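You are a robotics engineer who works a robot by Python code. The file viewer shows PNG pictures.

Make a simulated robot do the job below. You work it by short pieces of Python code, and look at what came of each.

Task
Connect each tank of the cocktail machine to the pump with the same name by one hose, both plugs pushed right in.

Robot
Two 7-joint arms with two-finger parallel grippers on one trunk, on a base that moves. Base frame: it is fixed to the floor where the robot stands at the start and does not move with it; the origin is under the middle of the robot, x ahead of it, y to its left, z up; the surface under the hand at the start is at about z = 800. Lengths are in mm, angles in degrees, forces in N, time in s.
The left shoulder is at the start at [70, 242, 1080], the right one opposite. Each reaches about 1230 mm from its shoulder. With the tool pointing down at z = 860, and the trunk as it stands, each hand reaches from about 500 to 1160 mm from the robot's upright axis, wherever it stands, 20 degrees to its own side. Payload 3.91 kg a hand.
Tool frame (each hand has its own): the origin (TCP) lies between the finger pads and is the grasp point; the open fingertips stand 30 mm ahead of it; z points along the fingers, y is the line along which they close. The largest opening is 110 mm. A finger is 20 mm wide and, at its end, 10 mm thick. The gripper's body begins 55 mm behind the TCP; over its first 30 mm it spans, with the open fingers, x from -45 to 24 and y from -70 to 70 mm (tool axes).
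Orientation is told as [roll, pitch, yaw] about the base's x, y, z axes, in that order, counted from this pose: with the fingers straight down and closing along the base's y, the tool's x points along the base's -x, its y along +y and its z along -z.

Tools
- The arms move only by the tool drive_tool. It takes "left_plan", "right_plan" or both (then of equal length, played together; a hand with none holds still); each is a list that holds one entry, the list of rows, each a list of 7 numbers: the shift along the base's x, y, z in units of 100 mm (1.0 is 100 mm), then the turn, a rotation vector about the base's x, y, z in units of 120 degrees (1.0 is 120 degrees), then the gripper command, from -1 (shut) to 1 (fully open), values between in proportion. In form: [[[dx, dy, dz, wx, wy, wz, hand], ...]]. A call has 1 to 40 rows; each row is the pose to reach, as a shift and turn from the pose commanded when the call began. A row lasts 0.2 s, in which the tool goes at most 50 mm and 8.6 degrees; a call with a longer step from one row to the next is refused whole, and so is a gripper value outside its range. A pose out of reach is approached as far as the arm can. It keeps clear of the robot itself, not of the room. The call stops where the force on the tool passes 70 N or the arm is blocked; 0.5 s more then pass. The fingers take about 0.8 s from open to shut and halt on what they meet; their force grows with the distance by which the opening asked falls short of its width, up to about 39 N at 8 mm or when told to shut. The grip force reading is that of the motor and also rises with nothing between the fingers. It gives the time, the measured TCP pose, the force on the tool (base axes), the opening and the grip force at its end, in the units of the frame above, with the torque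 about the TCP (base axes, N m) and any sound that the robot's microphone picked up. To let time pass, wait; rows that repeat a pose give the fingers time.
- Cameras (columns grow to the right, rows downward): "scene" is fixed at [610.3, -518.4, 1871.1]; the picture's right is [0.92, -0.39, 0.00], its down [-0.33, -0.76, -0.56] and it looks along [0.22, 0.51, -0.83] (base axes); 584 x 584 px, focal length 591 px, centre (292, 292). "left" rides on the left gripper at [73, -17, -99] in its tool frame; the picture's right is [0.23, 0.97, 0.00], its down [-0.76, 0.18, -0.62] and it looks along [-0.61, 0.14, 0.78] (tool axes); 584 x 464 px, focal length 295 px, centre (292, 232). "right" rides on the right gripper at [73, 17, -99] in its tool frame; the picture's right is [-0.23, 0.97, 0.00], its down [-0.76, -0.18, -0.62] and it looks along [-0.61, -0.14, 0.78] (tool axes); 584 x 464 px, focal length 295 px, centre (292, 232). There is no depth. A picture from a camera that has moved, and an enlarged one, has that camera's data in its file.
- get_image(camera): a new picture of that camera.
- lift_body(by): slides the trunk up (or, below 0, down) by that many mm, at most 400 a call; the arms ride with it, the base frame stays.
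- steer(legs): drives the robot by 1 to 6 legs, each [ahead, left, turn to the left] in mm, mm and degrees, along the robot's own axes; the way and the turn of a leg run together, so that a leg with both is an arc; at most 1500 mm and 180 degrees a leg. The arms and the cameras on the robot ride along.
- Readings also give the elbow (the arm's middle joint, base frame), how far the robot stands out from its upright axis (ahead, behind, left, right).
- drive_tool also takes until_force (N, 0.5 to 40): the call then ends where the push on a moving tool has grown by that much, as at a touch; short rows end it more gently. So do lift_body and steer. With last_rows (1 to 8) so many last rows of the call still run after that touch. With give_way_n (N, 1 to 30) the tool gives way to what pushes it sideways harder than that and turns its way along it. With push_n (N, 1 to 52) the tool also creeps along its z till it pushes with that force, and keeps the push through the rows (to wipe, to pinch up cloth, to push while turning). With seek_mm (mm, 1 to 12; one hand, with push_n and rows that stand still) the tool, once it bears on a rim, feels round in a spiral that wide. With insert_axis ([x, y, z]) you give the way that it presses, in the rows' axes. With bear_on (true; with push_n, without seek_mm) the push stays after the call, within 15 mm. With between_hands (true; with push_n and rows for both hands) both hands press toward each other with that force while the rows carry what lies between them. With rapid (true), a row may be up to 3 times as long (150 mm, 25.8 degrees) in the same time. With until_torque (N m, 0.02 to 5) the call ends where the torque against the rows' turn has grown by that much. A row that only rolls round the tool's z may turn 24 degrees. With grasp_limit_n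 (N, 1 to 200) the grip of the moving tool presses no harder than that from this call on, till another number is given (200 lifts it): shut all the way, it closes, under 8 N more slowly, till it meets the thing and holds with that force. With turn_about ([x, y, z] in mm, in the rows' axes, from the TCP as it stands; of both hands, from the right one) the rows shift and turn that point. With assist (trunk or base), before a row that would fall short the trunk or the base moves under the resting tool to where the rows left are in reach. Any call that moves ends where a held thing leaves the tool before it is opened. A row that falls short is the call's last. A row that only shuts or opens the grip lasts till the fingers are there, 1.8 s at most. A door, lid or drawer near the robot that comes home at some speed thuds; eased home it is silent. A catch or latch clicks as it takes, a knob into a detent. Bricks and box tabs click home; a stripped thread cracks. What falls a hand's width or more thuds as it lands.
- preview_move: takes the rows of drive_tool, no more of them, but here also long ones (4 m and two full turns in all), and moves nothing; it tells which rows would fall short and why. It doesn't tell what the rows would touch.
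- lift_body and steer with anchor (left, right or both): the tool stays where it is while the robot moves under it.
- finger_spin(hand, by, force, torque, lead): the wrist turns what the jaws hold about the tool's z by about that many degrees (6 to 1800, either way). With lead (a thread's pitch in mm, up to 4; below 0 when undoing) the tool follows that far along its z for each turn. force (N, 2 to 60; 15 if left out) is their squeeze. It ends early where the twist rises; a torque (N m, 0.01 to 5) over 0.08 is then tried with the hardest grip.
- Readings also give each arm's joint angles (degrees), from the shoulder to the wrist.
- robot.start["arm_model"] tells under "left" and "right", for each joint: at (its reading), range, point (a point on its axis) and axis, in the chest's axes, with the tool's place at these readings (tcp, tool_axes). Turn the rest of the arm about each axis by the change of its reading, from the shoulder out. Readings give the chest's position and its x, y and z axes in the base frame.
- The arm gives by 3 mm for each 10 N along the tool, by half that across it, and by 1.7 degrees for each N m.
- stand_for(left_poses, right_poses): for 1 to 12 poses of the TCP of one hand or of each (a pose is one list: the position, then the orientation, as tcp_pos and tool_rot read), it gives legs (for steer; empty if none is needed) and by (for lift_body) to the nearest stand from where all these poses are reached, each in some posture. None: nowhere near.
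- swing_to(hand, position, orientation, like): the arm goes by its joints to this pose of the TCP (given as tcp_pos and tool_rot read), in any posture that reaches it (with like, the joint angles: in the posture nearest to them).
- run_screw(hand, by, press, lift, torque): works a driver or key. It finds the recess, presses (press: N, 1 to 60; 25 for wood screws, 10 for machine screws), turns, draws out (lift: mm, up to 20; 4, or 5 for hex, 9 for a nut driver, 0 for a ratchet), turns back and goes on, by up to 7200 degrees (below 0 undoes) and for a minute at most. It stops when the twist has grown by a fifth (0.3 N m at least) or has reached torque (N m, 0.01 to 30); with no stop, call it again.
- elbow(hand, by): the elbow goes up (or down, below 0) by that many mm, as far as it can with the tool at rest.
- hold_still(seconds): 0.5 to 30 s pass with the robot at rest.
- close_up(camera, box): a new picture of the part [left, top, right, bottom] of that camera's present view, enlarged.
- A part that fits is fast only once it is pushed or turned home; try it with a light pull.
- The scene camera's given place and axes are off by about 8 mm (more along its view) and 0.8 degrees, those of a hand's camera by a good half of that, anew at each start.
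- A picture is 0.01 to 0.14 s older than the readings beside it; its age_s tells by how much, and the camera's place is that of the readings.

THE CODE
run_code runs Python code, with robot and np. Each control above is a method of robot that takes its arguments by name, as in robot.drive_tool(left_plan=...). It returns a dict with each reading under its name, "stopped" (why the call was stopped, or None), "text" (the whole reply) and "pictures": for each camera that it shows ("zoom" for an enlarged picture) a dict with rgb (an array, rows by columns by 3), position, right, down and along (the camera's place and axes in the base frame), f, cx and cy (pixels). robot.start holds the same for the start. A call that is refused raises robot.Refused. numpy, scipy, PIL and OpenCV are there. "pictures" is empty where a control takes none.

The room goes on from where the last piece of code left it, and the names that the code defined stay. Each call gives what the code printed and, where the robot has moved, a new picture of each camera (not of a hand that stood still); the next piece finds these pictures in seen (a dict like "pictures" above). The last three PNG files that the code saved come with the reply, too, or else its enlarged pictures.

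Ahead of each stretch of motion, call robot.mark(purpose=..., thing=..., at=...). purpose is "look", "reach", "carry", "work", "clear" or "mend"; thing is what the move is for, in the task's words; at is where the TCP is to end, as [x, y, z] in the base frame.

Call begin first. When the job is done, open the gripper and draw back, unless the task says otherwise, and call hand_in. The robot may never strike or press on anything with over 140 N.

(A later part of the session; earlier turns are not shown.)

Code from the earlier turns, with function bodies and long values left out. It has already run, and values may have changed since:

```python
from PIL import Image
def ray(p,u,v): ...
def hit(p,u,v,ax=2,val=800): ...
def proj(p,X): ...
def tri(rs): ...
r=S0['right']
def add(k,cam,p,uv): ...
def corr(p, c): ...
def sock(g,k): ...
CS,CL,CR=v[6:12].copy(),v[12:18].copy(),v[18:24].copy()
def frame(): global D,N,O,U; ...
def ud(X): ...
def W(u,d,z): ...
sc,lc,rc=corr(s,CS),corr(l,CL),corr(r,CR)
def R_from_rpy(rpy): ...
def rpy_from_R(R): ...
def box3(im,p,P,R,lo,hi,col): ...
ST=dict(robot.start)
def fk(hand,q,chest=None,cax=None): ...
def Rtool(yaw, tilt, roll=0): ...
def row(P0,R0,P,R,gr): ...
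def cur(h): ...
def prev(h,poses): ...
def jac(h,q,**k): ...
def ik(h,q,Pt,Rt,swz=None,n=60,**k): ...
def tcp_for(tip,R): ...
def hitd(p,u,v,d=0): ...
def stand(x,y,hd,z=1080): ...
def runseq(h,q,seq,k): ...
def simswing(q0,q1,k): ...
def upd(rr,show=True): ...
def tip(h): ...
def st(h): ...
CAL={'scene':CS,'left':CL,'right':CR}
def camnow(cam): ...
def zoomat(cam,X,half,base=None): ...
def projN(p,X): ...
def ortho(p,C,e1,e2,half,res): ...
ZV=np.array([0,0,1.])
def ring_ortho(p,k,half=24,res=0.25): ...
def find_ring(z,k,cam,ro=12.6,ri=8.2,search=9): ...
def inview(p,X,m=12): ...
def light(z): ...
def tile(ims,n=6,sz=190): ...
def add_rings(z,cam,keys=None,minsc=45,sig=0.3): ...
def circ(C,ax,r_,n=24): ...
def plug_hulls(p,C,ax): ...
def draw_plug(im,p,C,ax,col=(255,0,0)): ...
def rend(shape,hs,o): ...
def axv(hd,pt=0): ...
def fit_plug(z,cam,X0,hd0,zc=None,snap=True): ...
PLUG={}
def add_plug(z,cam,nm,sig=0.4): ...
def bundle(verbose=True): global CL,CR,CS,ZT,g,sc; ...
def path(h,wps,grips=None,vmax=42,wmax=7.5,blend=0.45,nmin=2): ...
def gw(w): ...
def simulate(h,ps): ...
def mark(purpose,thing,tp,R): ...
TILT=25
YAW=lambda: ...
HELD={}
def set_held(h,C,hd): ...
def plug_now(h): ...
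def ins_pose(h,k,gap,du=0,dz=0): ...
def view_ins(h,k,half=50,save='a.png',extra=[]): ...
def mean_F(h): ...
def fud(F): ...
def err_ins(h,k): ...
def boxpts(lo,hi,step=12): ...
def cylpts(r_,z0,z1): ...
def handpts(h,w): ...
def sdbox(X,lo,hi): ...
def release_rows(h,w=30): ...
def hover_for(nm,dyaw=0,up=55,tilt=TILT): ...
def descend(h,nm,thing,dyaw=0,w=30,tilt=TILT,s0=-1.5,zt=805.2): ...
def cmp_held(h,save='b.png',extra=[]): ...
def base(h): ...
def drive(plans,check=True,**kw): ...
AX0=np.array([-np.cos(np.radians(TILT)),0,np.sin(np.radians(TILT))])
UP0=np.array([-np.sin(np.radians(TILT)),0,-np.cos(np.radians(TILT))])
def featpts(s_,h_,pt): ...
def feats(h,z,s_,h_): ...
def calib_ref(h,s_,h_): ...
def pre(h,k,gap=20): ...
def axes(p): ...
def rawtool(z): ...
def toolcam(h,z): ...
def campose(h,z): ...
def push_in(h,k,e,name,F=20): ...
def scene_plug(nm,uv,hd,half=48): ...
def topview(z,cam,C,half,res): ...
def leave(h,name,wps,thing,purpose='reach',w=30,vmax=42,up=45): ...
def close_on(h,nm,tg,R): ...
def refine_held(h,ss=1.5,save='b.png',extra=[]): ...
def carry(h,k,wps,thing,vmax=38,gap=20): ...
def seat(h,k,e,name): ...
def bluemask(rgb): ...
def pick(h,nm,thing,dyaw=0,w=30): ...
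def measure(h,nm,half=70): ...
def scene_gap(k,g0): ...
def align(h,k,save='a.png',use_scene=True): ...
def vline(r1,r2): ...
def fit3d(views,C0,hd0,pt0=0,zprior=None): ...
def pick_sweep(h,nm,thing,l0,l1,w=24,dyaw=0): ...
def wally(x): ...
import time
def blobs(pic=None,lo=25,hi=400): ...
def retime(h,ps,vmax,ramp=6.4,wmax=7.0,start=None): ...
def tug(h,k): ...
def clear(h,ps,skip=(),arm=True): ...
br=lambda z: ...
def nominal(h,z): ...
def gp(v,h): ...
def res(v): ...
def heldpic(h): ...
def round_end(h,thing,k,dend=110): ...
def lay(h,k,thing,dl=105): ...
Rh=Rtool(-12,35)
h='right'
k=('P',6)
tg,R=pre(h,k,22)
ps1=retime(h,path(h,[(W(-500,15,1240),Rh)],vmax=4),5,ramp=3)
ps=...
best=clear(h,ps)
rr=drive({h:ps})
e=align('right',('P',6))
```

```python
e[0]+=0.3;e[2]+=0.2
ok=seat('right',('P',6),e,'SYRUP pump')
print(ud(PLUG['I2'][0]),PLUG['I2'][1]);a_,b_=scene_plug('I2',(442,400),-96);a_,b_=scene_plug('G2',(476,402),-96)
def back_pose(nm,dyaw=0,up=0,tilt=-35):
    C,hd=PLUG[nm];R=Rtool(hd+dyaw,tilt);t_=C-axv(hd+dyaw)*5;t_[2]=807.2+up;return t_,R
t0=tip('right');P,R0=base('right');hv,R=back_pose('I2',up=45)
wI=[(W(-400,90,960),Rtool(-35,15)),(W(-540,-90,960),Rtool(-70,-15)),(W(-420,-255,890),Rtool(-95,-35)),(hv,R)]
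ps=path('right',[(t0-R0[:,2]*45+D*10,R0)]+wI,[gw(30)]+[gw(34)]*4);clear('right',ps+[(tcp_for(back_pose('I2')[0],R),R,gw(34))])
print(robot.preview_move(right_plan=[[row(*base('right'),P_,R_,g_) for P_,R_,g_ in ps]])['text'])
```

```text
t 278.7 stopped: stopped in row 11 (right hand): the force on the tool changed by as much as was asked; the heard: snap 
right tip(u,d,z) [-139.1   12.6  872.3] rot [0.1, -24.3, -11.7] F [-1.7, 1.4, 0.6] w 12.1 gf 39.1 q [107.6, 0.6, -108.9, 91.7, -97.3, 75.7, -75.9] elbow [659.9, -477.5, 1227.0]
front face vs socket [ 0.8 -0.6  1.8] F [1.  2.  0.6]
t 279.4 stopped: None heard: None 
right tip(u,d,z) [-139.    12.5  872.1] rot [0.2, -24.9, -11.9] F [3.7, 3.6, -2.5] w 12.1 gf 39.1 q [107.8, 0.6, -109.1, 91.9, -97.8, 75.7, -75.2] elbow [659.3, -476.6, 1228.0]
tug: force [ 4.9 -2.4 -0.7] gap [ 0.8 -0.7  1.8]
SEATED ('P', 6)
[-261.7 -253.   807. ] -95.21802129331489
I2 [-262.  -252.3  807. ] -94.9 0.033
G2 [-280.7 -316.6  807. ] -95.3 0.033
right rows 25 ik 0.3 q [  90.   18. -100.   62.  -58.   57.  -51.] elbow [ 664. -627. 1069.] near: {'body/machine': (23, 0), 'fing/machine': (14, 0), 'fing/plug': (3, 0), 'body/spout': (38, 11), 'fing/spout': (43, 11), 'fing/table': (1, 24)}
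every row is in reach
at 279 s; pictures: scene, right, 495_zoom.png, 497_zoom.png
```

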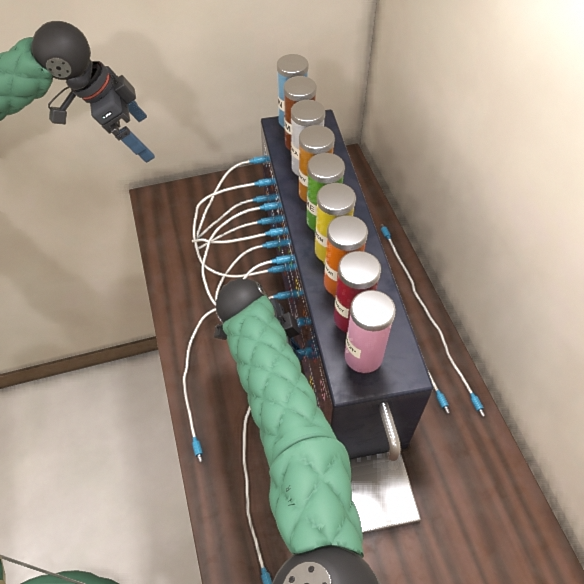

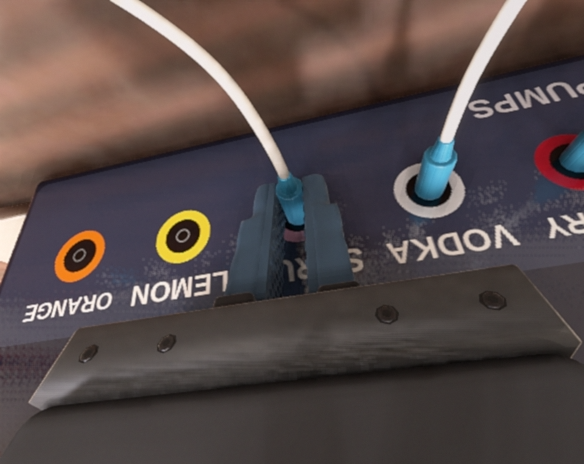

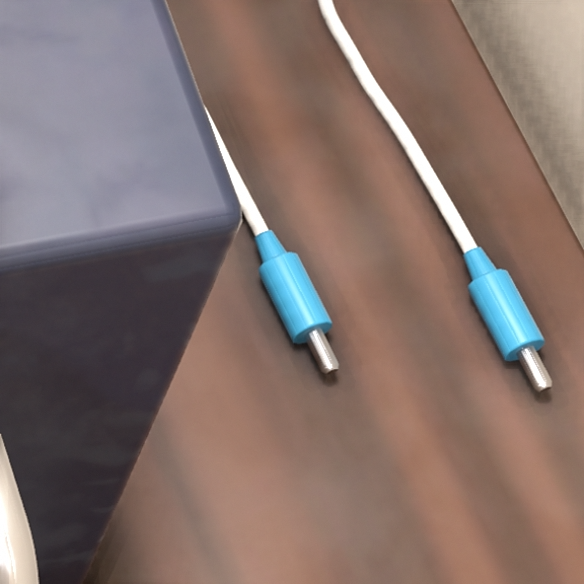

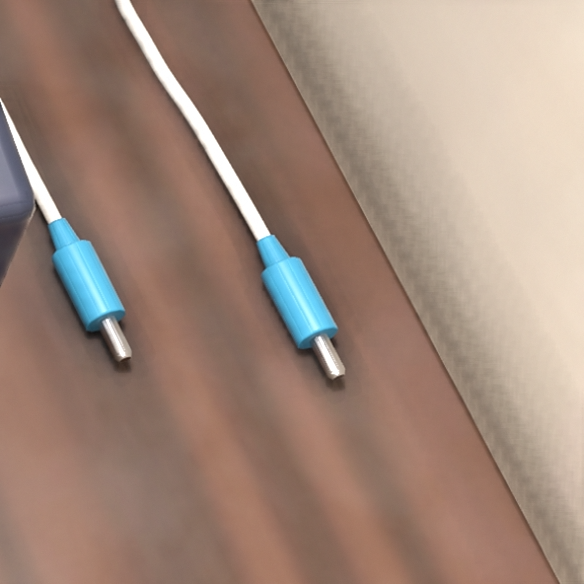

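```python
rc=corr(r,CAL['right'])
for a,b in [((394,447),(357,146)),((384,405),(418,152)),((431,388),(410,210))]:
    X,er=tri([ray(sc,*a),ray(rc,*b)]);print(ud(X),np.array(er))
print('spout at d=-77',ud(hitd(rc,354,146,-77)),ud(hitd(rc,418,152,-77)),'rear corner',ud(hit(sc,431,388,val=1070)))
wI=[(W(-420,95,960),Rtool(-35,15)),(W(-570,-90,960),Rtool(-70,-15)),(W(-440,-258,890),Rtool(-95,-35)),(hv,R)]
rr=leave('right','SYRUP pump',wI,'hose for LEMON',w=34)
z=zoomat('right',PLUG['I2'][0],70);im=z['rgb'].copy();draw_plug(im,corr(z,CAL['right']),PLUG['I2'][0],axv(PLUG['I2'][1]));Image.fromarray(im).save('a.png')
```

```text
[-412.8  -73.6 1035.2] [5.3 5.3]
[-335.8  -83.5 1024.9] [1. 1.]
[-336.8 -154.7 1054. ] [1.1 1.1]
spout at d=-77 [-417.3  -77.  1017.6] [-341.3  -77.  1040.2] rear corner [-342.4 -149.2 1070. ]
right rows 25 ik 0.3 q [  93.   18. -100.   62.  -57.   58.  -50.] elbow [ 663. -629. 1096.] near: {'body/machine': (23, 0), 'fing/machine': (14, 0), 'fing/plug': (8, 0)}
t 281.0 stopped: None heard: None 
right tip(u,d,z) [-139.8   12.3  871.3] rot [0.2, -24.7, -11.8] F [0.4, -0.5, -0.4] w 29.9 gf 0.0 q [107.7, 0.6, -109.1, 91.8, -97.7, 75.7, -75.4] elbow [660.6, -477.3, 1226.8]
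t 286.6 stopped: None heard: None 
right tip(u,d,z) [-258.3 -251.5  853.8] rot [-0.9, 34.6, -95.4] F [0.1, 0.2, -0.8] w 33.6 gf 0.1 q [92.9, 17.7, -99.4, 62.6, -57.7, 58.8, -49.3] elbow [666.0, -634.9, 1093.6]
at 287 s; pictures: scene, right, a.png
```

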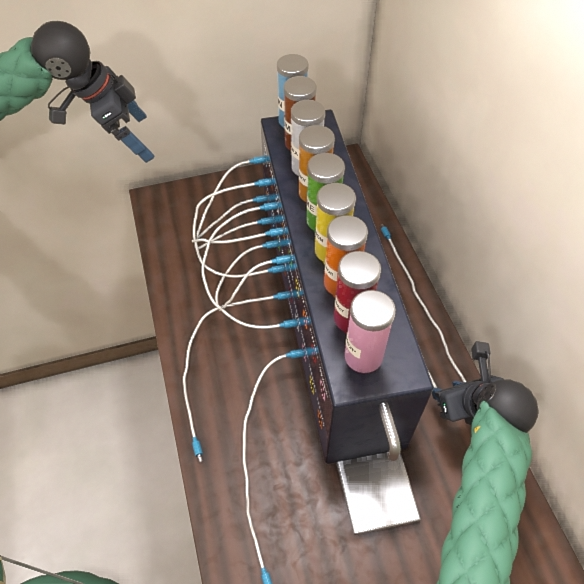

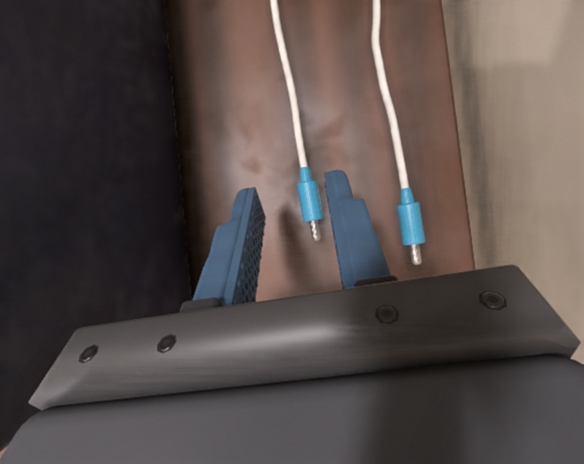

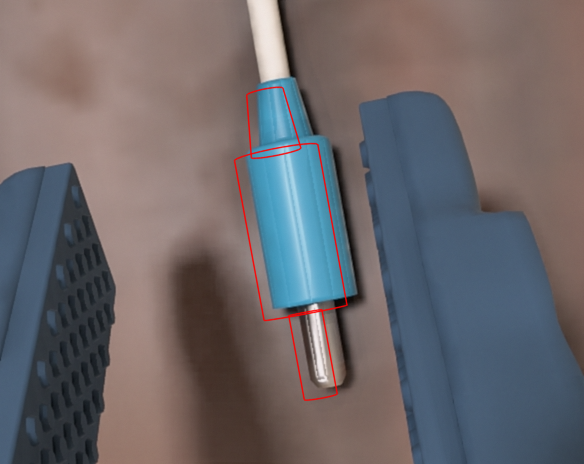

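```python
def pull_out(h,nm,thing,uend,dend,dyaw=0,w=34):
    tg,R=back_pose(nm,dyaw);mark('reach',thing,tg,R)
    ps=path(h,[(tg+ZV*16,R),(tg,R)],[gw(w)]*2,vmax=22);best=clear(h,ps);assert min([v_[0] for k_,v_ in best.items() if k_!=('fing','table')]+[99])>8
    P=tcp_for(tg,R);drive({h:ps+[(P,R,gw(w)),(P,R,-1),(P,R,-1)]});assert 10.5<ST[h+'_grip_width']<14
    hd=-97;R2=Rtool(hd,-35);C2=W(uend,dend,807);t2=C2-axv(hd)*5;t2[2]=807.6
    mark('carry',thing,t2,R2)
    ps=path(h,[(tg+ZV*10+axv(hd)*25,R),(t2+ZV*10-axv(hd)*25,R2),(t2,R2)],vmax=30);clear(h,ps);P2=tcp_for(t2,R2)
    drive({h:ps+[(P2,R2,-1),(P2,R2,gw(32))]})
    PLUG[nm]=(C2,hd);hv,R3=hover_for(nm,up=38);mark('reach',thing,hv,R3)
    ps=path(h,[(t2+ZV*28,Rtool(hd,-20)),(hv,R3)],[gw(32),gw(30)]);best=clear(h,ps);assert min([v_[0] for k_,v_ in best.items() if k_!=('fing','table')]+[99])>8
    return drive({h:ps})
v1=measure('right','I2')
rr=pull_out('right','I2','hose for LEMON',-470,-275)
v1=measure('right','I2');Image.fromarray(v1).save('a.png')
```

```text
I2 right was [-262.  -252.3  807. ] -94.9 cam [-259.7 -253.8  807. ] -95.3 cost 0.025 cmd-cam [ 2.6  2.6 -2.1] read-cam [ 2.5  1.9 -0.9]
right rows 4 ik 0.2 q [  90.   17. -100.   61.  -58.   56.  -51.] elbow [ 667. -623. 1071.] near: {'fing/table': (1, 3)}
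t 288.7 stopped: None heard: None 
right tip(u,d,z) [-253.9 -254.8  809.5] rot [-0.3, 34.8, -95.6] F [-0.2, 0.7, -0.2] w 12.3 gf 39.3 q [90.0, 17.0, -99.6, 61.4, -59.0, 56.3, -50.4] elbow [670.8, -628.4, 1069.0]
right rows 9 ik 0.1 q [ 90.  35. -99.  72. -58.  59. -57.] elbow [ 602. -782. 1072.] near: {'fing/table': (2, 8)}
t 291.9 stopped: None heard: None 
right tip(u,d,z) [-464.9 -274.6  806.8] rot [0.1, 34.8, -97.0] F [0.5, 0.3, -0.2] w 32.1 gf 0.1 q [90.5, 35.0, -99.9, 72.1, -57.9, 58.2, -56.6] elbow [603.8, -785.0, 1068.0]
right rows 10 ik 0.3 q [ 105.   11. -124.   61.  -77.   91.  -40.] elbow [ 661. -578. 1194.] near: {'fing/table': (7, 0), 'arm/machine': (42, 9)}
t 294.4 stopped: None heard: None 
right tip(u,d,z) [-457.2 -273.9  844.1] rot [0.1, -25.1, -97.3] F [-0.4, -0.3, -0.7] w 30.2 gf 0.0 q [104.8, 11.6, -123.9, 61.3, -77.8, 90.2, -39.4] elbow [663.8, -583.7, 1190.3]
I2 right was [-470. -275.  807.] -97 cam [-470.5 -273.   807. ] -97.4 cost 0.126 cmd-cam [2.1 3.  1.1] read-cam [2.1 3.6 0.5]
at 294 s; pictures: scene, right, a.png
```

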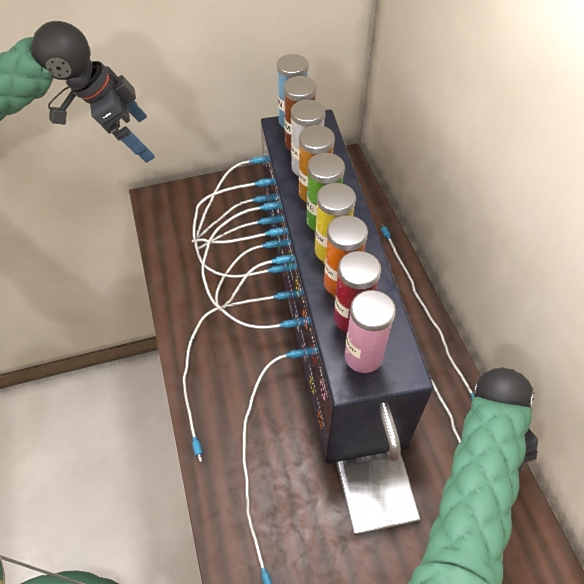

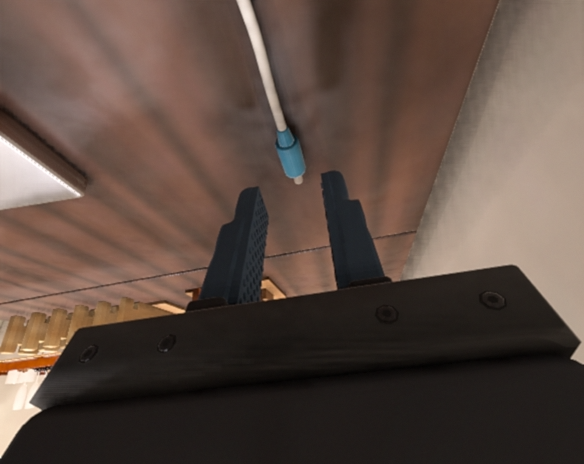

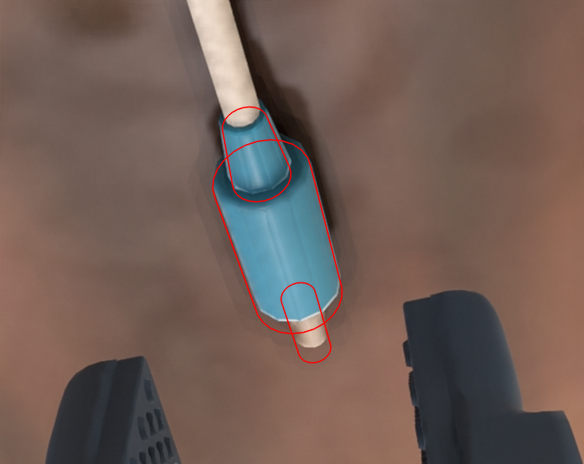

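```python
def pick(h,nm,thing,dyaw=0,w=30):
    C,hd=PLUG[nm];R=Rtool(hd+dyaw,TILT);a=axv(hd+dyaw);tg=C-1.5*a;tg[2]=805.0
    mark('reach',thing,tg,R)
    ps=path(h,[(tg+ZV*16,R),(tg+ZV*1.2,R)],[gw(w),gw(w)],vmax=22);best=clear(h,ps)
    bad={k_:v_ for k_,v_ in best.items() if v_[0]<5 and k_!=('fing','table')}
    if bad: raise RuntimeError(bad)
    drive({h:ps});Pc,Rc=campose(h,camnow(h));t_=(tip(h)+Pc+Rc[:,2]*30)/2
    P=base(h)[0]+(tg-t_)*np.array([0.6,0.6,0.9]);drive({h:[(P,R,gw(w)),(P,R,-1),(P,R,-1)]},check=False);print('off',ud(tip(h))-ud(tg))
    Pc,Rc=campose(h,camnow(h));t_=(tip(h)+(Pc+Rc[:,2]*30)+tg)/3
    s_=(C-t_)@a;h_=806.7-t_[2];HELD[h]=dict(c=np.array([0,0,30.])+AX0*s_+UP0*h_,ax=AX0.copy())
    assert 10.5<ST[h+'_grip_width']<13.8,ST[h+'_grip_width']
    z=refine_held(h,save='c.png');c=HELD[h]['c']-[0,0,30];assert c@UP0>0.2 and -2<c@AX0<6,(c@AX0,c@UP0)
    return z
z=pick('right','I2','hose for LEMON')
def round_lay(h,k,thing):
    t0=tip(h);yw=ST[h+'_tool_rot'][2];tg,R=pre(h,k,22);uk=ud(tg)[0]
    wps=[(t0+ZV*60-U*25,Rtool(yw,TILT)),(W(-575,-275,1070),Rtool(-80,30)),(W(-615,-210,1225),Rtool(-45,35)),(W(-610,-40,1215),Rtool(-18,35))]
    ps=retime(h,path(h,wps,vmax=10,blend=0.5),30,ramp=5);best=clear(h,ps);assert min([v_[0] for v_ in best.values() if v_[1]>3]+[99])>15
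    mark('carry',thing,tg,R);drive({h:ps})
def lay2(h,k,thing):
    tg,R=pre(h,k,22);uk=ud(tg)[0]
    ps=retime(h,path(h,[(W(-500,25,1140),Rtool(-12,33)),(W(uk-55,68,945),Rtool(-12,27)),(tg+D*28-U*6,R),(tg,R)],vmax=8),24,ramp=4);best=clear(h,ps);assert min([v_[0] for v_ in best.values()]+[99])>8
    mark('carry',thing,tg,R);return drive({h:ps})
round_lay('right',('P',7),'hose to LEMON pump')
print([(round(u_),round(v_),n_,ud(hit(sc,u_,v_,val=810))) for u_,v_,n_ in blobs(lo=12) if v_>380])
```

```text
right rows 4 ik 0.1 q [ 103.   12. -125.   62.  -79.   88.  -39.] elbow [ 665. -584. 1176.] near: {'fing/table': (2, 3), 'arm/machine': (43, 0)}
t 295.8 stopped: None heard: None 
right tip(u,d,z) [-467.  -274.5  806.4] rot [0.0, -25.0, -97.3] F [0.1, -0.6, 0.2] w 30.2 gf 0.1 q [102.8, 12.3, -124.4, 61.9, -79.2, 88.2, -38.6] elbow [665.6, -591.4, 1173.5]
t 296.8 stopped: None heard: None 
right tip(u,d,z) [-467.  -274.4  804. ] rot [0.0, -25.1, -97.3] F [-0.1, -0.8, 0.4] w 12.0 gf 38.3 q [102.6, 12.2, -124.4, 61.6, -79.2, 88.2, -38.7] elbow [668.2, -589.7, 1170.2]
off [ 0.6 -0.9 -1. ]
held: kin [1.1 2.1] -> s,h,pitch [ 0.5  1.7 -0.5] res [-0.1  0.3 -0.4 -0.6 -0.5]
right rows 26 ik 0.2 q [ 141.   47. -114.  116.  -87.   85.  -99.] elbow [ 395. -872. 1378.] near: {'fing/table': (3, 0)}
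t 303.1 stopped: None heard: None 
right tip(u,d,z) [-609.5  -39.2 1215.9] rot [-0.1, -35.0, -18.1] F [0.3, 0.4, -0.1] w 12.0 gf 38.7 q [142.2, 46.7, -114.7, 116.2, -87.7, 84.0, -98.3] elbow [397.1, -879.0, 1378.4]
[(476, 402, 107, array([-278.4, -315.4,  810. ])), (197, 447, 113, array([-262.7,  229.2,  810. ])), (265, 577, 89, array([-506.1,  141. ,  810. ])), (448, 578, 122, array([-565.9, -155. ,  810. ]))]
at 303 s; pictures: scene, right, c.png
```

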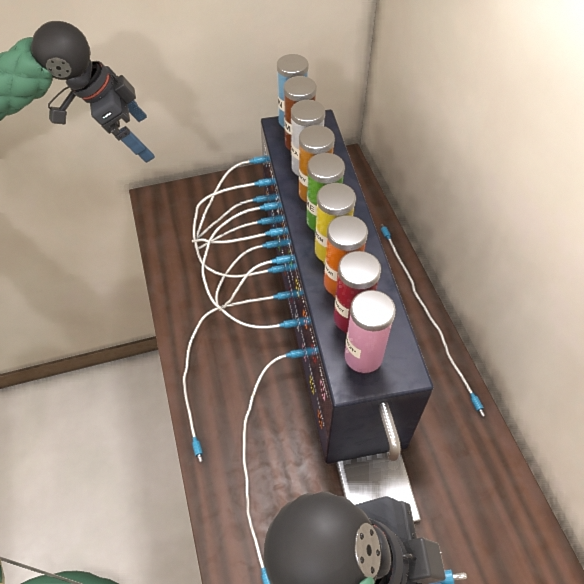

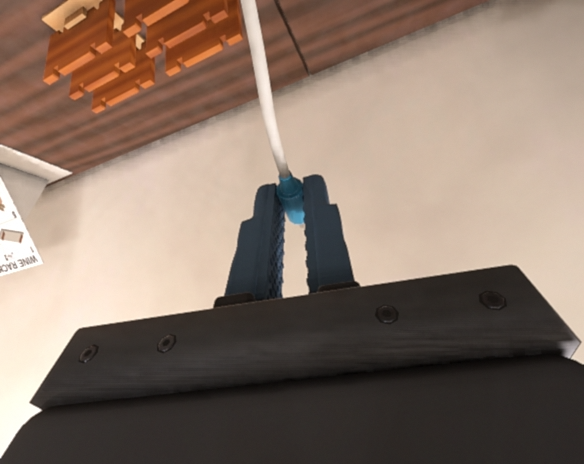

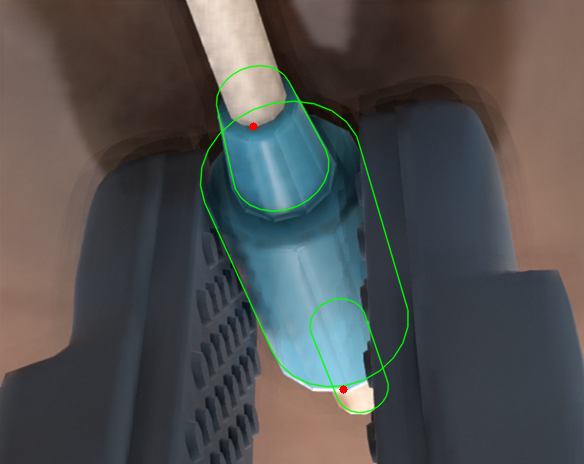

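```python
rr=lay2('right',('P',7),'hose to LEMON pump')
print([(round(u_),round(v_),n_,ud(hit(sc,u_,v_,val=810))) for u_,v_,n_ in blobs(lo=12) if v_>380])
z=refine_held('right');e=align('right',('P',7))
```

```text
right rows 28 ik 0.2 q [ 115.    4. -116.  103.  -95.   69.  -70.] elbow [ 632. -507. 1294.] near: {'fing/machine': (27, 27), 'body/machine': (37, 27), 'fing/plug': (44, 27)}
t 309.4 stopped: None heard: None 
right tip(u,d,z) [-211.2   35.5  871.8] rot [0.1, -25.6, -12.1] F [-0.4, 0.3, -0.4] w 12.0 gf 38.7 q [115.2, 4.6, -116.0, 102.9, -95.7, 69.6, -69.3] elbow [635.9, -515.9, 1288.3]
[(296, 387, 47, array([-178.3,   23.7,  810. ])), (476, 402, 109, array([-278.2, -315.2,  810. ])), (197, 447, 104, array([-263.3,  229.4,  810. ])), (266, 577, 98, array([-507. ,  139.9,  810. ])), (369, 581, 69, array([-545.1,  -25. ,  810. ]))]
held: kin [1.1 2.1] -> s,h,pitch [0.6 2.  0.4] res [ 0.1 -0.1 -0.3 -0.1  0.4]
('P', 6) 71 [-2.3  2.1]; ('P', 8) 132 [-0.7  2.6]; panel offset [-1.7 -1.8  1.6] gap by hand 23.1 by scene 22.7 True
pin error u,d,z [-1.3  8.7 -0.3] axis yaw -0.2 pitch 1.1
at 310 s; pictures: scene, right, b.png, a.png
```

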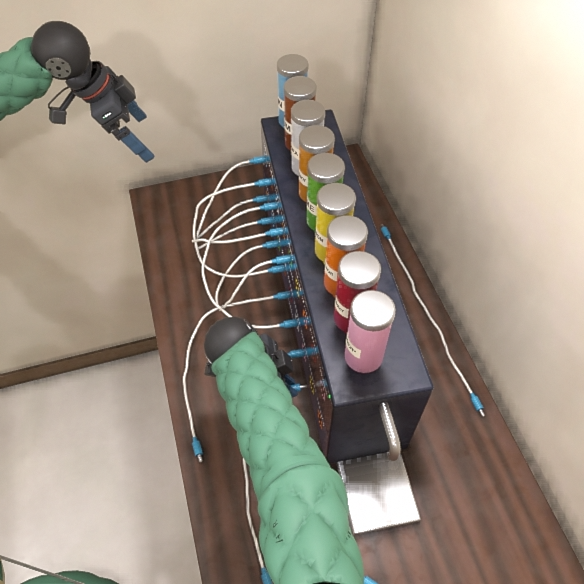

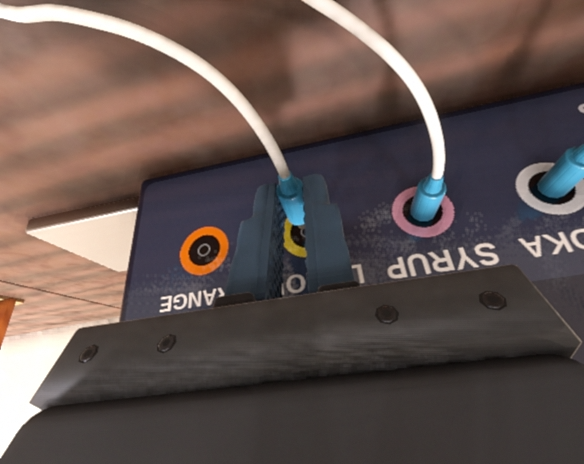

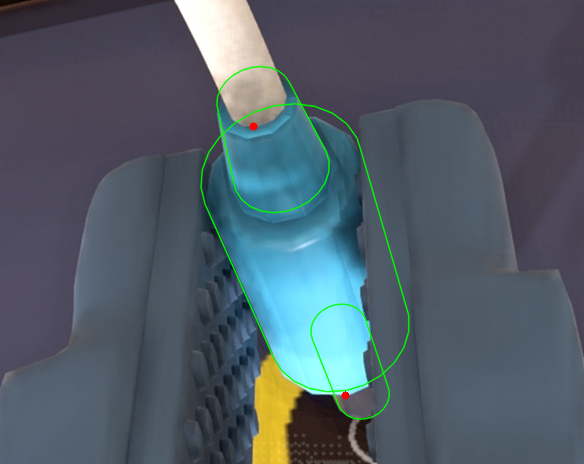

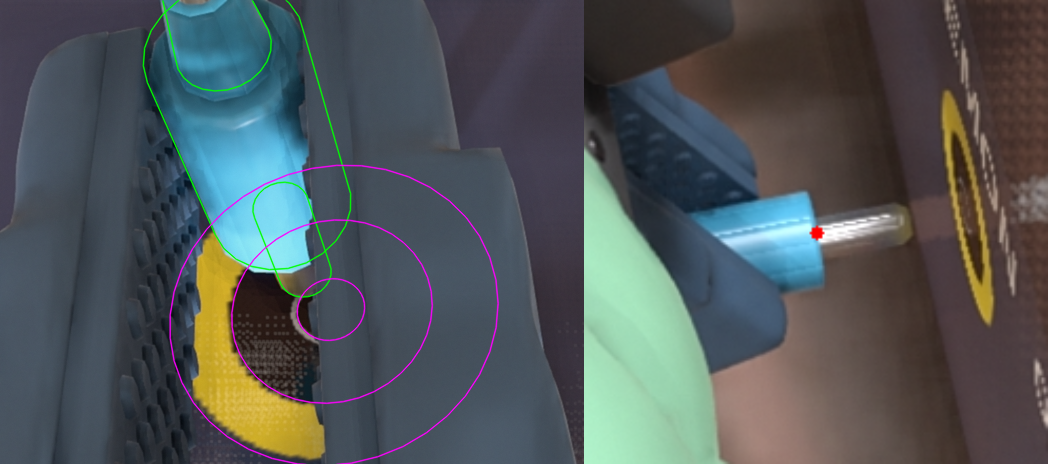

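```python
e[0]+=0.4;e[2]+=0.2
ok=seat('right',('P',7),e,'LEMON pump')
z=robot.close_up(camera='scene',box=[330,500,414,584])['pictures']['zoom'];ZI=z;Image.fromarray(z['rgb']).save('a.png')
```

```text
t 312.5 stopped: stopped in row 11 (right hand): the force on the tool changed by as much as was asked; the heard: snap 
right tip(u,d,z) [-210.1   12.4  871.9] rot [0.1, -24.7, -11.9] F [-2.4, 1.7, 1.1] w 12.0 gf 39.0 q [114.2, 5.3, -115.8, 100.4, -95.0, 69.2, -72.7] elbow [639.1, -524.1, 1282.7]
front face vs socket [-0.3 -1.4  1.2] F [1.2 2.7 1.1]
t 313.1 stopped: None heard: None 
right tip(u,d,z) [-210.1   12.3  871.8] rot [-0.2, -25.6, -11.8] F [0.9, -2.1, -1.0] w 12.0 gf 38.8 q [114.4, 4.9, -116.1, 100.6, -95.6, 69.4, -72.1] elbow [640.6, -519.9, 1284.5]
tug: force [-0.8 -0.1 -0.6] gap [-0.3 -1.5  1.4]
SEATED ('P', 7)
at 313 s; pictures: scene, right, a.png
```

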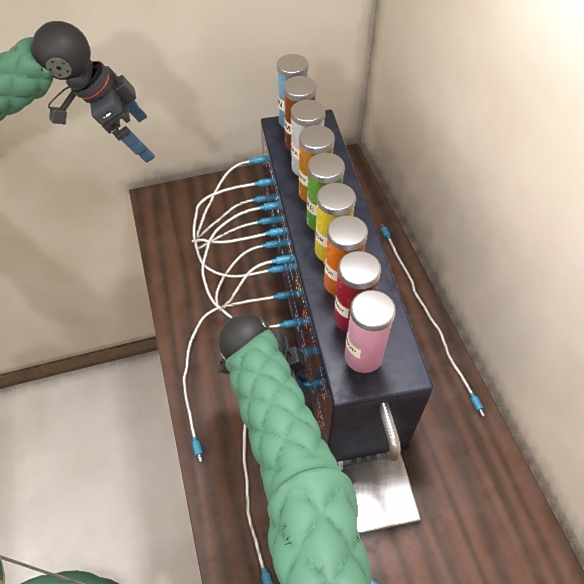

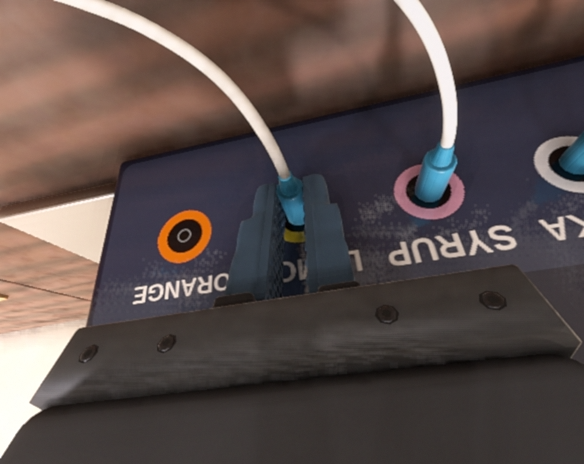

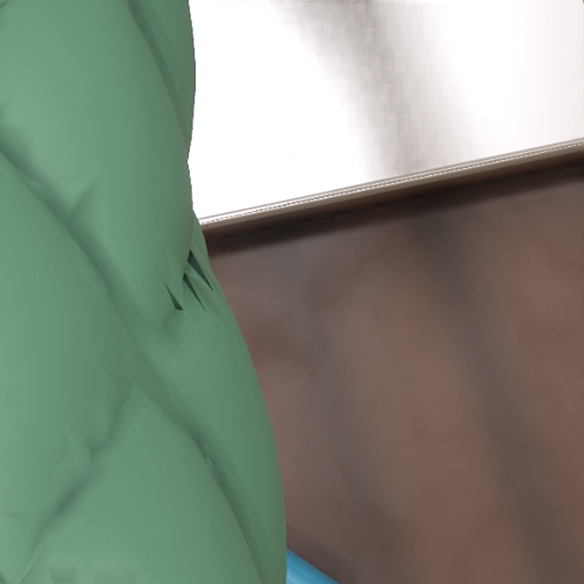

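```python
p=corr(ZI,CS);A_,B_=hit(p,286,548,val=810),hit(p,338,583,val=810);hd=np.degrees(np.arctan2(*(B_-A_)[[1,0]]));print(ud(A_),ud(B_),hd)
PLUG['I1']=(W(-548,-25,807),hd);hv,R=hover_for('I1',up=70)
rr=leave('right','LEMON pump',[(W(-420,95,930),Rtool((hd-12)/2,TILT)),(hv,R)],'other plug of the LEMON hose')
v1=measure('right','I1',90);Image.fromarray(v1).save('a.png')
```

```text
[-542.4  -29.8  810. ] [-552.1  -39.9  810. ] -55.77902121678782
right rows 12 ik 0.2 q [ 122.   31. -127.  118.  -92.   79.  -44.] elbow [ 556. -750. 1314.] near: {'body/machine': (23, 0), 'fing/machine': (13, 0), 'fing/plug': (8, 0)}
t 313.9 stopped: None heard: None 
right tip(u,d,z) [-208.7   13.4  871.7] rot [-0.3, -25.6, -11.7] F [0.2, 1.0, 0.0] w 30.1 gf 0.1 q [114.5, 4.9, -116.1, 100.5, -95.5, 69.5, -72.2] elbow [637.0, -518.2, 1282.3]
t 317.4 stopped: None heard: None 
right tip(u,d,z) [-538.5  -16.5  877.9] rot [0.1, -25.6, -55.8] F [-0.1, 0.7, 0.3] w 30.1 gf 0.0 q [122.2, 30.2, -127.4, 117.9, -92.6, 78.7, -42.9] elbow [563.5, -756.4, 1311.2]
I1 right was [-548.  -25.  807.] -55.8 cam [-550.3  -31.5  807. ] -56.0 cost 0.082 cmd-cam [-1.   1.  -0.9] read-cam [-0.8  1.9 -0.3]
at 317 s; pictures: scene, right, a.png
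```

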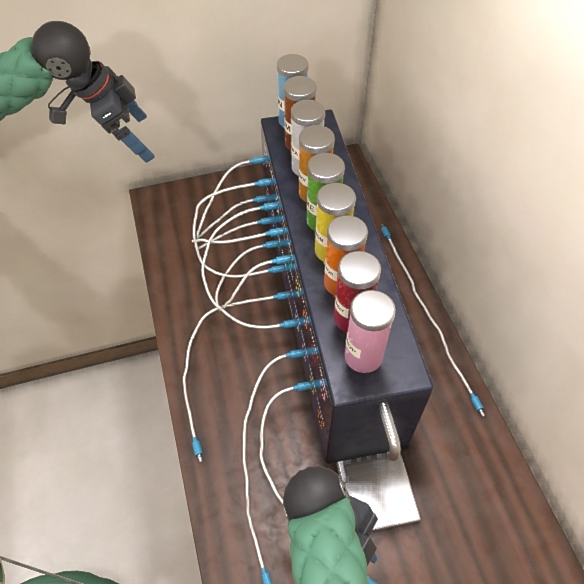

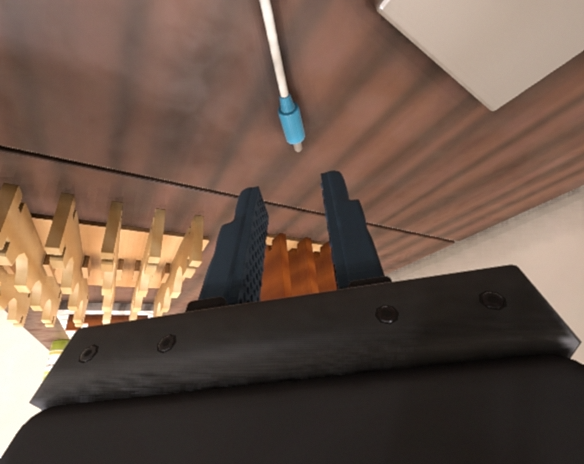

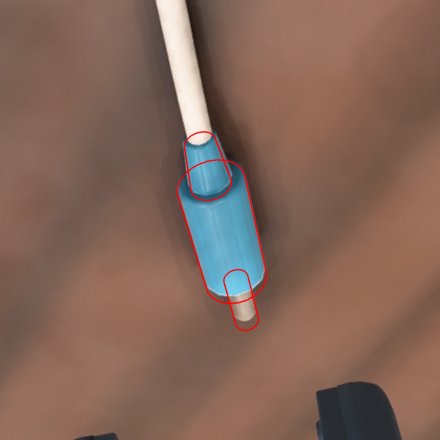

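```python
z=pick('right','I1','other plug of the LEMON hose')
t0=tip('right')
rr=carry('right',('T',5),[(t0+ZV*60+U*15+D*25,Rtool(-54,TILT)),(W(-400,110,970),Rtool(-38,TILT)),(W(-200,115,1030),Rtool(-20,TILT)),(W(-78,90,1015),Rtool(-12,TILT))],'hose to LEMON tank',gap=21,vmax=36)
z=refine_held('right');e=align('right',('T',5))
```

```text
right rows 5 ik 0.1 q [ 117.   30. -130.  116.  -97.   75.  -42.] elbow [ 577. -745. 1275.] near: {'fing/table': (2, 4)}
t 318.9 stopped: None heard: None 
right tip(u,d,z) [-551.1  -30.5  804.5] rot [0.1, -25.6, -56.4] F [0.3, 0.5, 0.5] w 30.1 gf 0.1 q [114.4, 31.5, -127.3, 116.3, -99.8, 78.3, -41.0] elbow [581.3, -765.4, 1249.7]
t 319.9 stopped: None heard: None 
right tip(u,d,z) [-548.4  -31.5  804.8] rot [-0.1, -25.6, -55.8] F [0.0, 0.2, 0.9] w 12.0 gf 38.8 q [114.3, 31.3, -127.3, 116.3, -100.0, 78.2, -41.3] elbow [585.5, -759.9, 1255.6]
off [ 0.5 -1.5 -0.2]
held: kin [1.  1.7] -> s,h,pitch [ 0.7  1.4 -0.6] res [-0.2  0.3 -0.2 -0.4 -0.6]
right rows 20 ik 0.2 q [ 116.   -7. -106.   82.  -87.   79.  -81.] elbow [ 620. -402. 1303.] near: {'fing/table': (15, 0), 'fing/machine': (26, 19), 'fing/plug': (44, 19)}
t 325.0 stopped: None heard: None 
right tip(u,d,z) [-69.6  32.5 997. ] rot [0.0, -25.7, -12.1] F [0.3, 0.1, 0.0] w 12.0 gf 39.2 q [116.3, -6.3, -105.8, 82.8, -87.3, 79.3, -80.2] elbow [623.9, -410.1, 1301.6]
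held: kin [1.  1.7] -> s,h,pitch [0.5 1.6 0.3] res [ 0.1 -0.1 -0.3 -0.1  0.3]
('T', 4) 47 [-0.5  0.8]; ('T', 6) 150 [0.4 1.2]; panel offset [-0.1 -1.   0.5] gap by hand 20.3 by scene 20.0 True
pin error u,d,z [-0.4  6.1  3.6] axis yaw -0.2 pitch 1.0
at 325 s; pictures: scene, right, c.png, b.png, a.png
```

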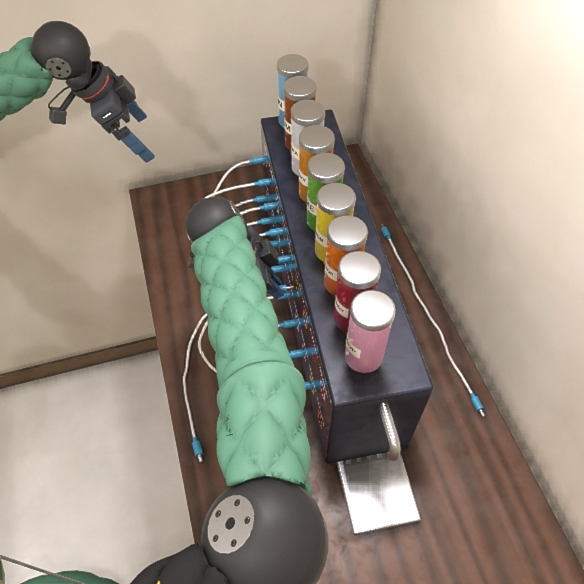

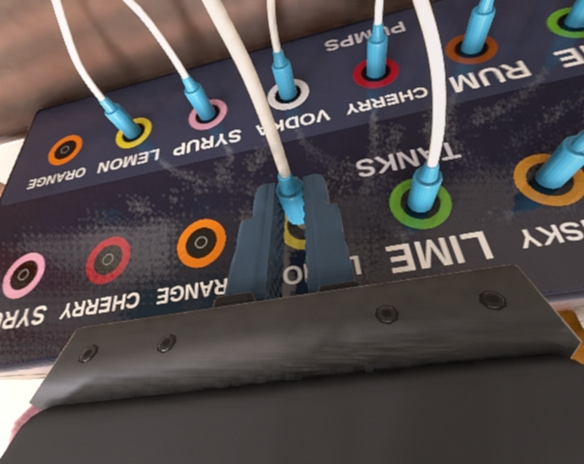

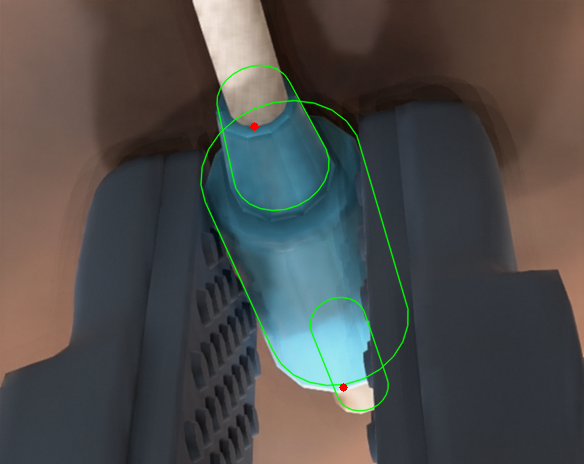

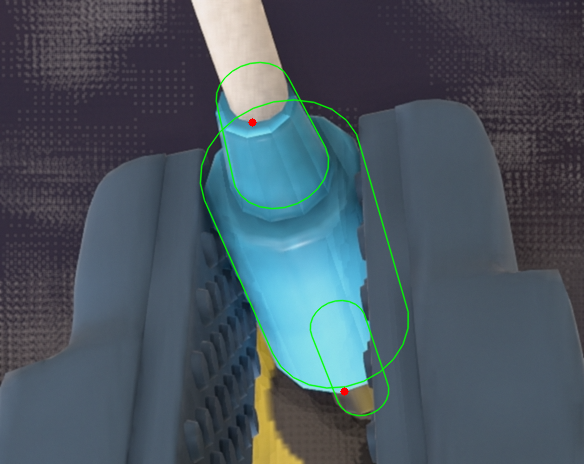

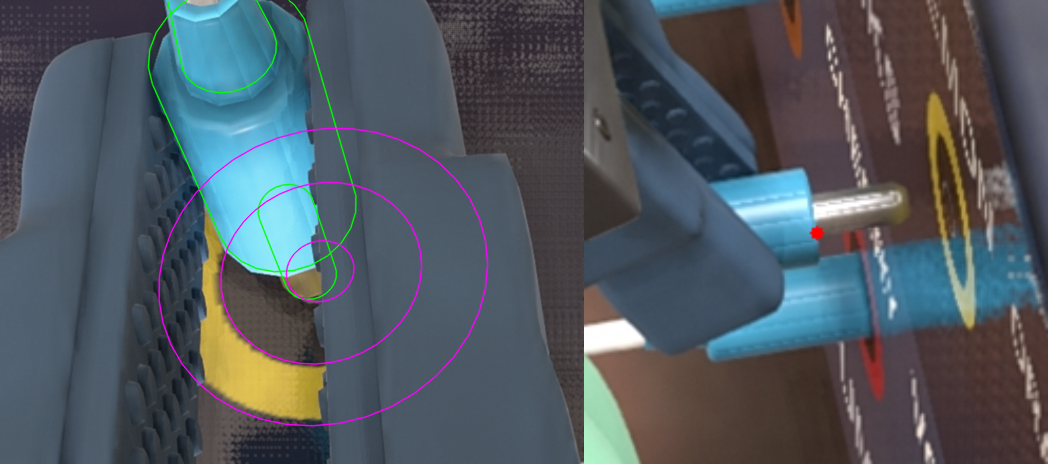

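```python
e[2]+=0.3
ok=seat('right',('T',5),e,'LEMON tank')
if ok:
    a_,b_=scene_plug('E2',(197,448),-100)
    hv,R=hover_for('E2')
    rr=leave('right','LEMON tank',[(W(-200,190,1045),Rtool(-50,TILT)),(W(-262,232,940),Rtool(PLUG['E2'][1]+6,TILT)),(hv,R)],'other plug of the CHERRY hose')
    v1=measure('right','E2');Image.fromarray(v1).save('a.png')
```

```text
t 328.0 stopped: stopped in row 11 (right hand): the force on the tool changed by as much as was asked; the heard: snap 
right tip(u,d,z) [-69.5  13.8 991.3] rot [-0.5, -25.1, -12.3] F [-3.5, -0.8, 1.3] w 12.0 gf 39.0 q [115.2, -6.4, -106.2, 80.3, -87.3, 79.3, -82.4] elbow [627.9, -412.0, 1293.1]
front face vs socket [ 0.2  0.1 -0.1] F [-1.5  3.3  1.3]
t 328.6 stopped: None heard: None 
right tip(u,d,z) [-69.5  13.9 991.1] rot [-0.1, -25.7, -12.0] F [-1.3, -3.4, 2.4] w 12.0 gf 38.6 q [115.3, -6.3, -106.3, 80.8, -87.9, 78.9, -82.1] elbow [628.8, -412.2, 1296.6]
tug: force [-2.4  1.3  3.4] gap [ 0.3  0.2 -0.2]
SEATED ('T', 5)
E2 [-265.3  229.1  807. ] -93.6 0.034
right rows 15 ik 0.2 q [ 119.   -5. -115.  107.  -61.   82.    9.] elbow [ 612. -419. 1324.] near: {'body/machine': (45, 0), 'fing/machine': (15, 0), 'fing/tanks': (40, 0), 'fing/plug': (8, 0)}
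t 329.6 stopped: None heard: None 
right tip(u,d,z) [-68.5  13.7 992.1] rot [-0.1, -25.7, -11.8] F [-0.1, 0.0, 0.0] w 30.2 gf 0.0 q [115.3, -6.2, -106.2, 80.8, -87.8, 78.9, -82.2] elbow [624.0, -414.4, 1296.9]
t 333.6 stopped: None heard: None 
right tip(u,d,z) [-254.9  228.7  859.6] rot [0.6, -25.5, -93.3] F [0.7, -0.6, -1.5] w 30.2 gf 0.2 q [118.6, -4.7, -115.2, 106.6, -62.5, 82.9, 10.0] elbow [620.8, -427.8, 1317.0]
E2 right was [-265.3  229.1  807. ] -93.6 cam [-265.8  227.6  807. ] -93.6 cost 0.113 cmd-cam [0.8 3.8 0.7] read-cam [ 1.8  2.7 -1.1]
at 334 s; pictures: scene, right, a.png
```

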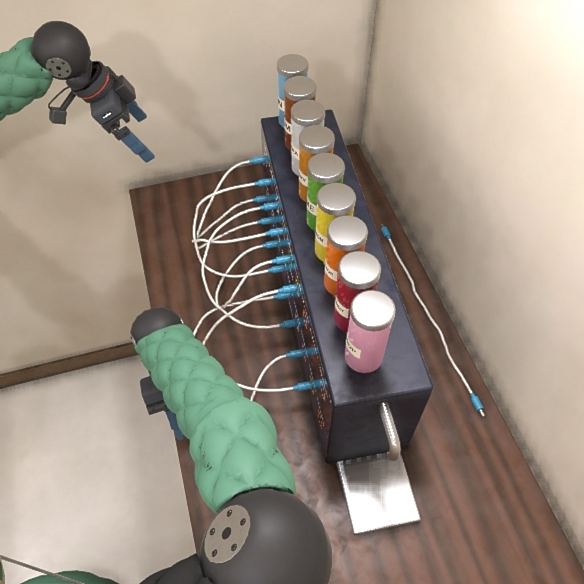

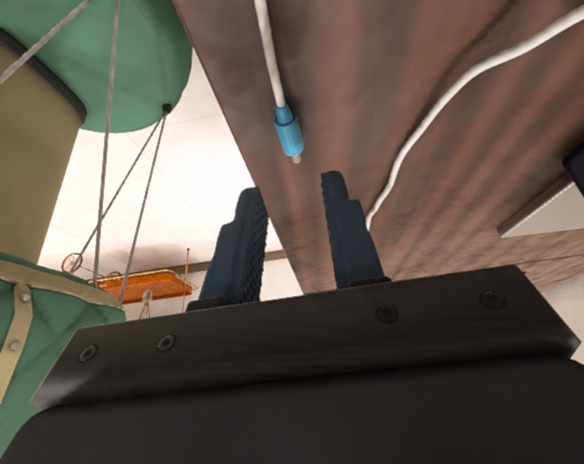

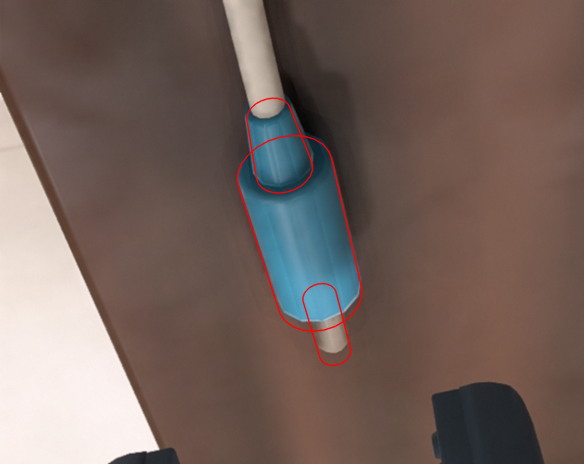

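```python
def tug(h,k):
    P,R=cur(h);f0=fud(ST[h+'_contact_force'])[1];dist=2.6+0.2*max(f0,0)
    rr=drive({h:[(P+D*dist,R,-1)]*3},check=False)
    F=fud(mean_F(h));e=err_ins(h,k);print('tug: force',F,'gap',e);return F,e
z=pick('right','E2','other plug of the CHERRY hose')
t0=tip('right')
rr=carry('right',('T',7),[(t0+ZV*80+U*10,Rtool(-88,TILT)),(W(-225,200,1020),Rtool(-50,TILT)),(W(-210,100,1020),Rtool(-15,TILT))],'hose to CHERRY tank',gap=21,vmax=32)
z=refine_held('right');e=align('right',('T',7))
```

```text
right rows 5 ik 0.2 q [ 115.   -5. -118.  107.  -65.   80.   11.] elbow [ 628. -414. 1288.] near: {'fing/table': (2, 4)}
t 334.9 stopped: None heard: None 
right tip(u,d,z) [-262.   227.2  804.3] rot [-0.1, -25.5, -93.7] F [0.8, 0.1, -1.0] w 30.2 gf 0.1 q [115.0, -5.8, -118.7, 106.6, -65.4, 79.6, 11.4] elbow [633.3, -418.9, 1285.2]
t 335.9 stopped: None heard: None 
right tip(u,d,z) [-262.6  228.4  805.8] rot [0.1, -25.0, -93.7] F [-0.6, -0.4, -0.1] w 12.6 gf 38.5 q [115.1, -5.6, -118.6, 106.9, -65.6, 79.2, 11.6] elbow [632.5, -421.9, 1286.6]
off [0.1 0.5 0.8]
held: kin [1.  0.5] -> s,h,pitch [ 1.7  0.8 -0.1] res [-0.1 -0.   0.5  0.3 -0.1]
right rows 17 ik 0.1 q [ 118.    8. -106.  101.  -90.   78.  -77.] elbow [ 619. -539. 1320.] near: {'fing/table': (15, 0), 'fing/machine': (27, 16)}
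t 339.8 stopped: None heard: None 
right tip(u,d,z) [-211.3   33.9  993.6] rot [0.2, -25.3, -11.9] F [0.0, -0.4, -1.1] w 12.6 gf 38.4 q [118.4, 8.3, -106.8, 101.4, -89.9, 77.9, -76.5] elbow [620.0, -549.7, 1322.3]
held: kin [1.  0.5] -> s,h,pitch [1.8 0.9 0.2] res [ 0.  -0.2  0.5  0.5  0.2]
('T', 6) 148 [-1.9  1.1]; ('T', 8) 127 [-0.1  1.3]; panel offset [-1.2 -2.1  0.1] gap by hand 20.9 by scene 21.0 True
pin error u,d,z [-1.4  7.   0.4] axis yaw 0.2 pitch 0.6
at 340 s; pictures: scene, right, c.png, b.png, a.png
```

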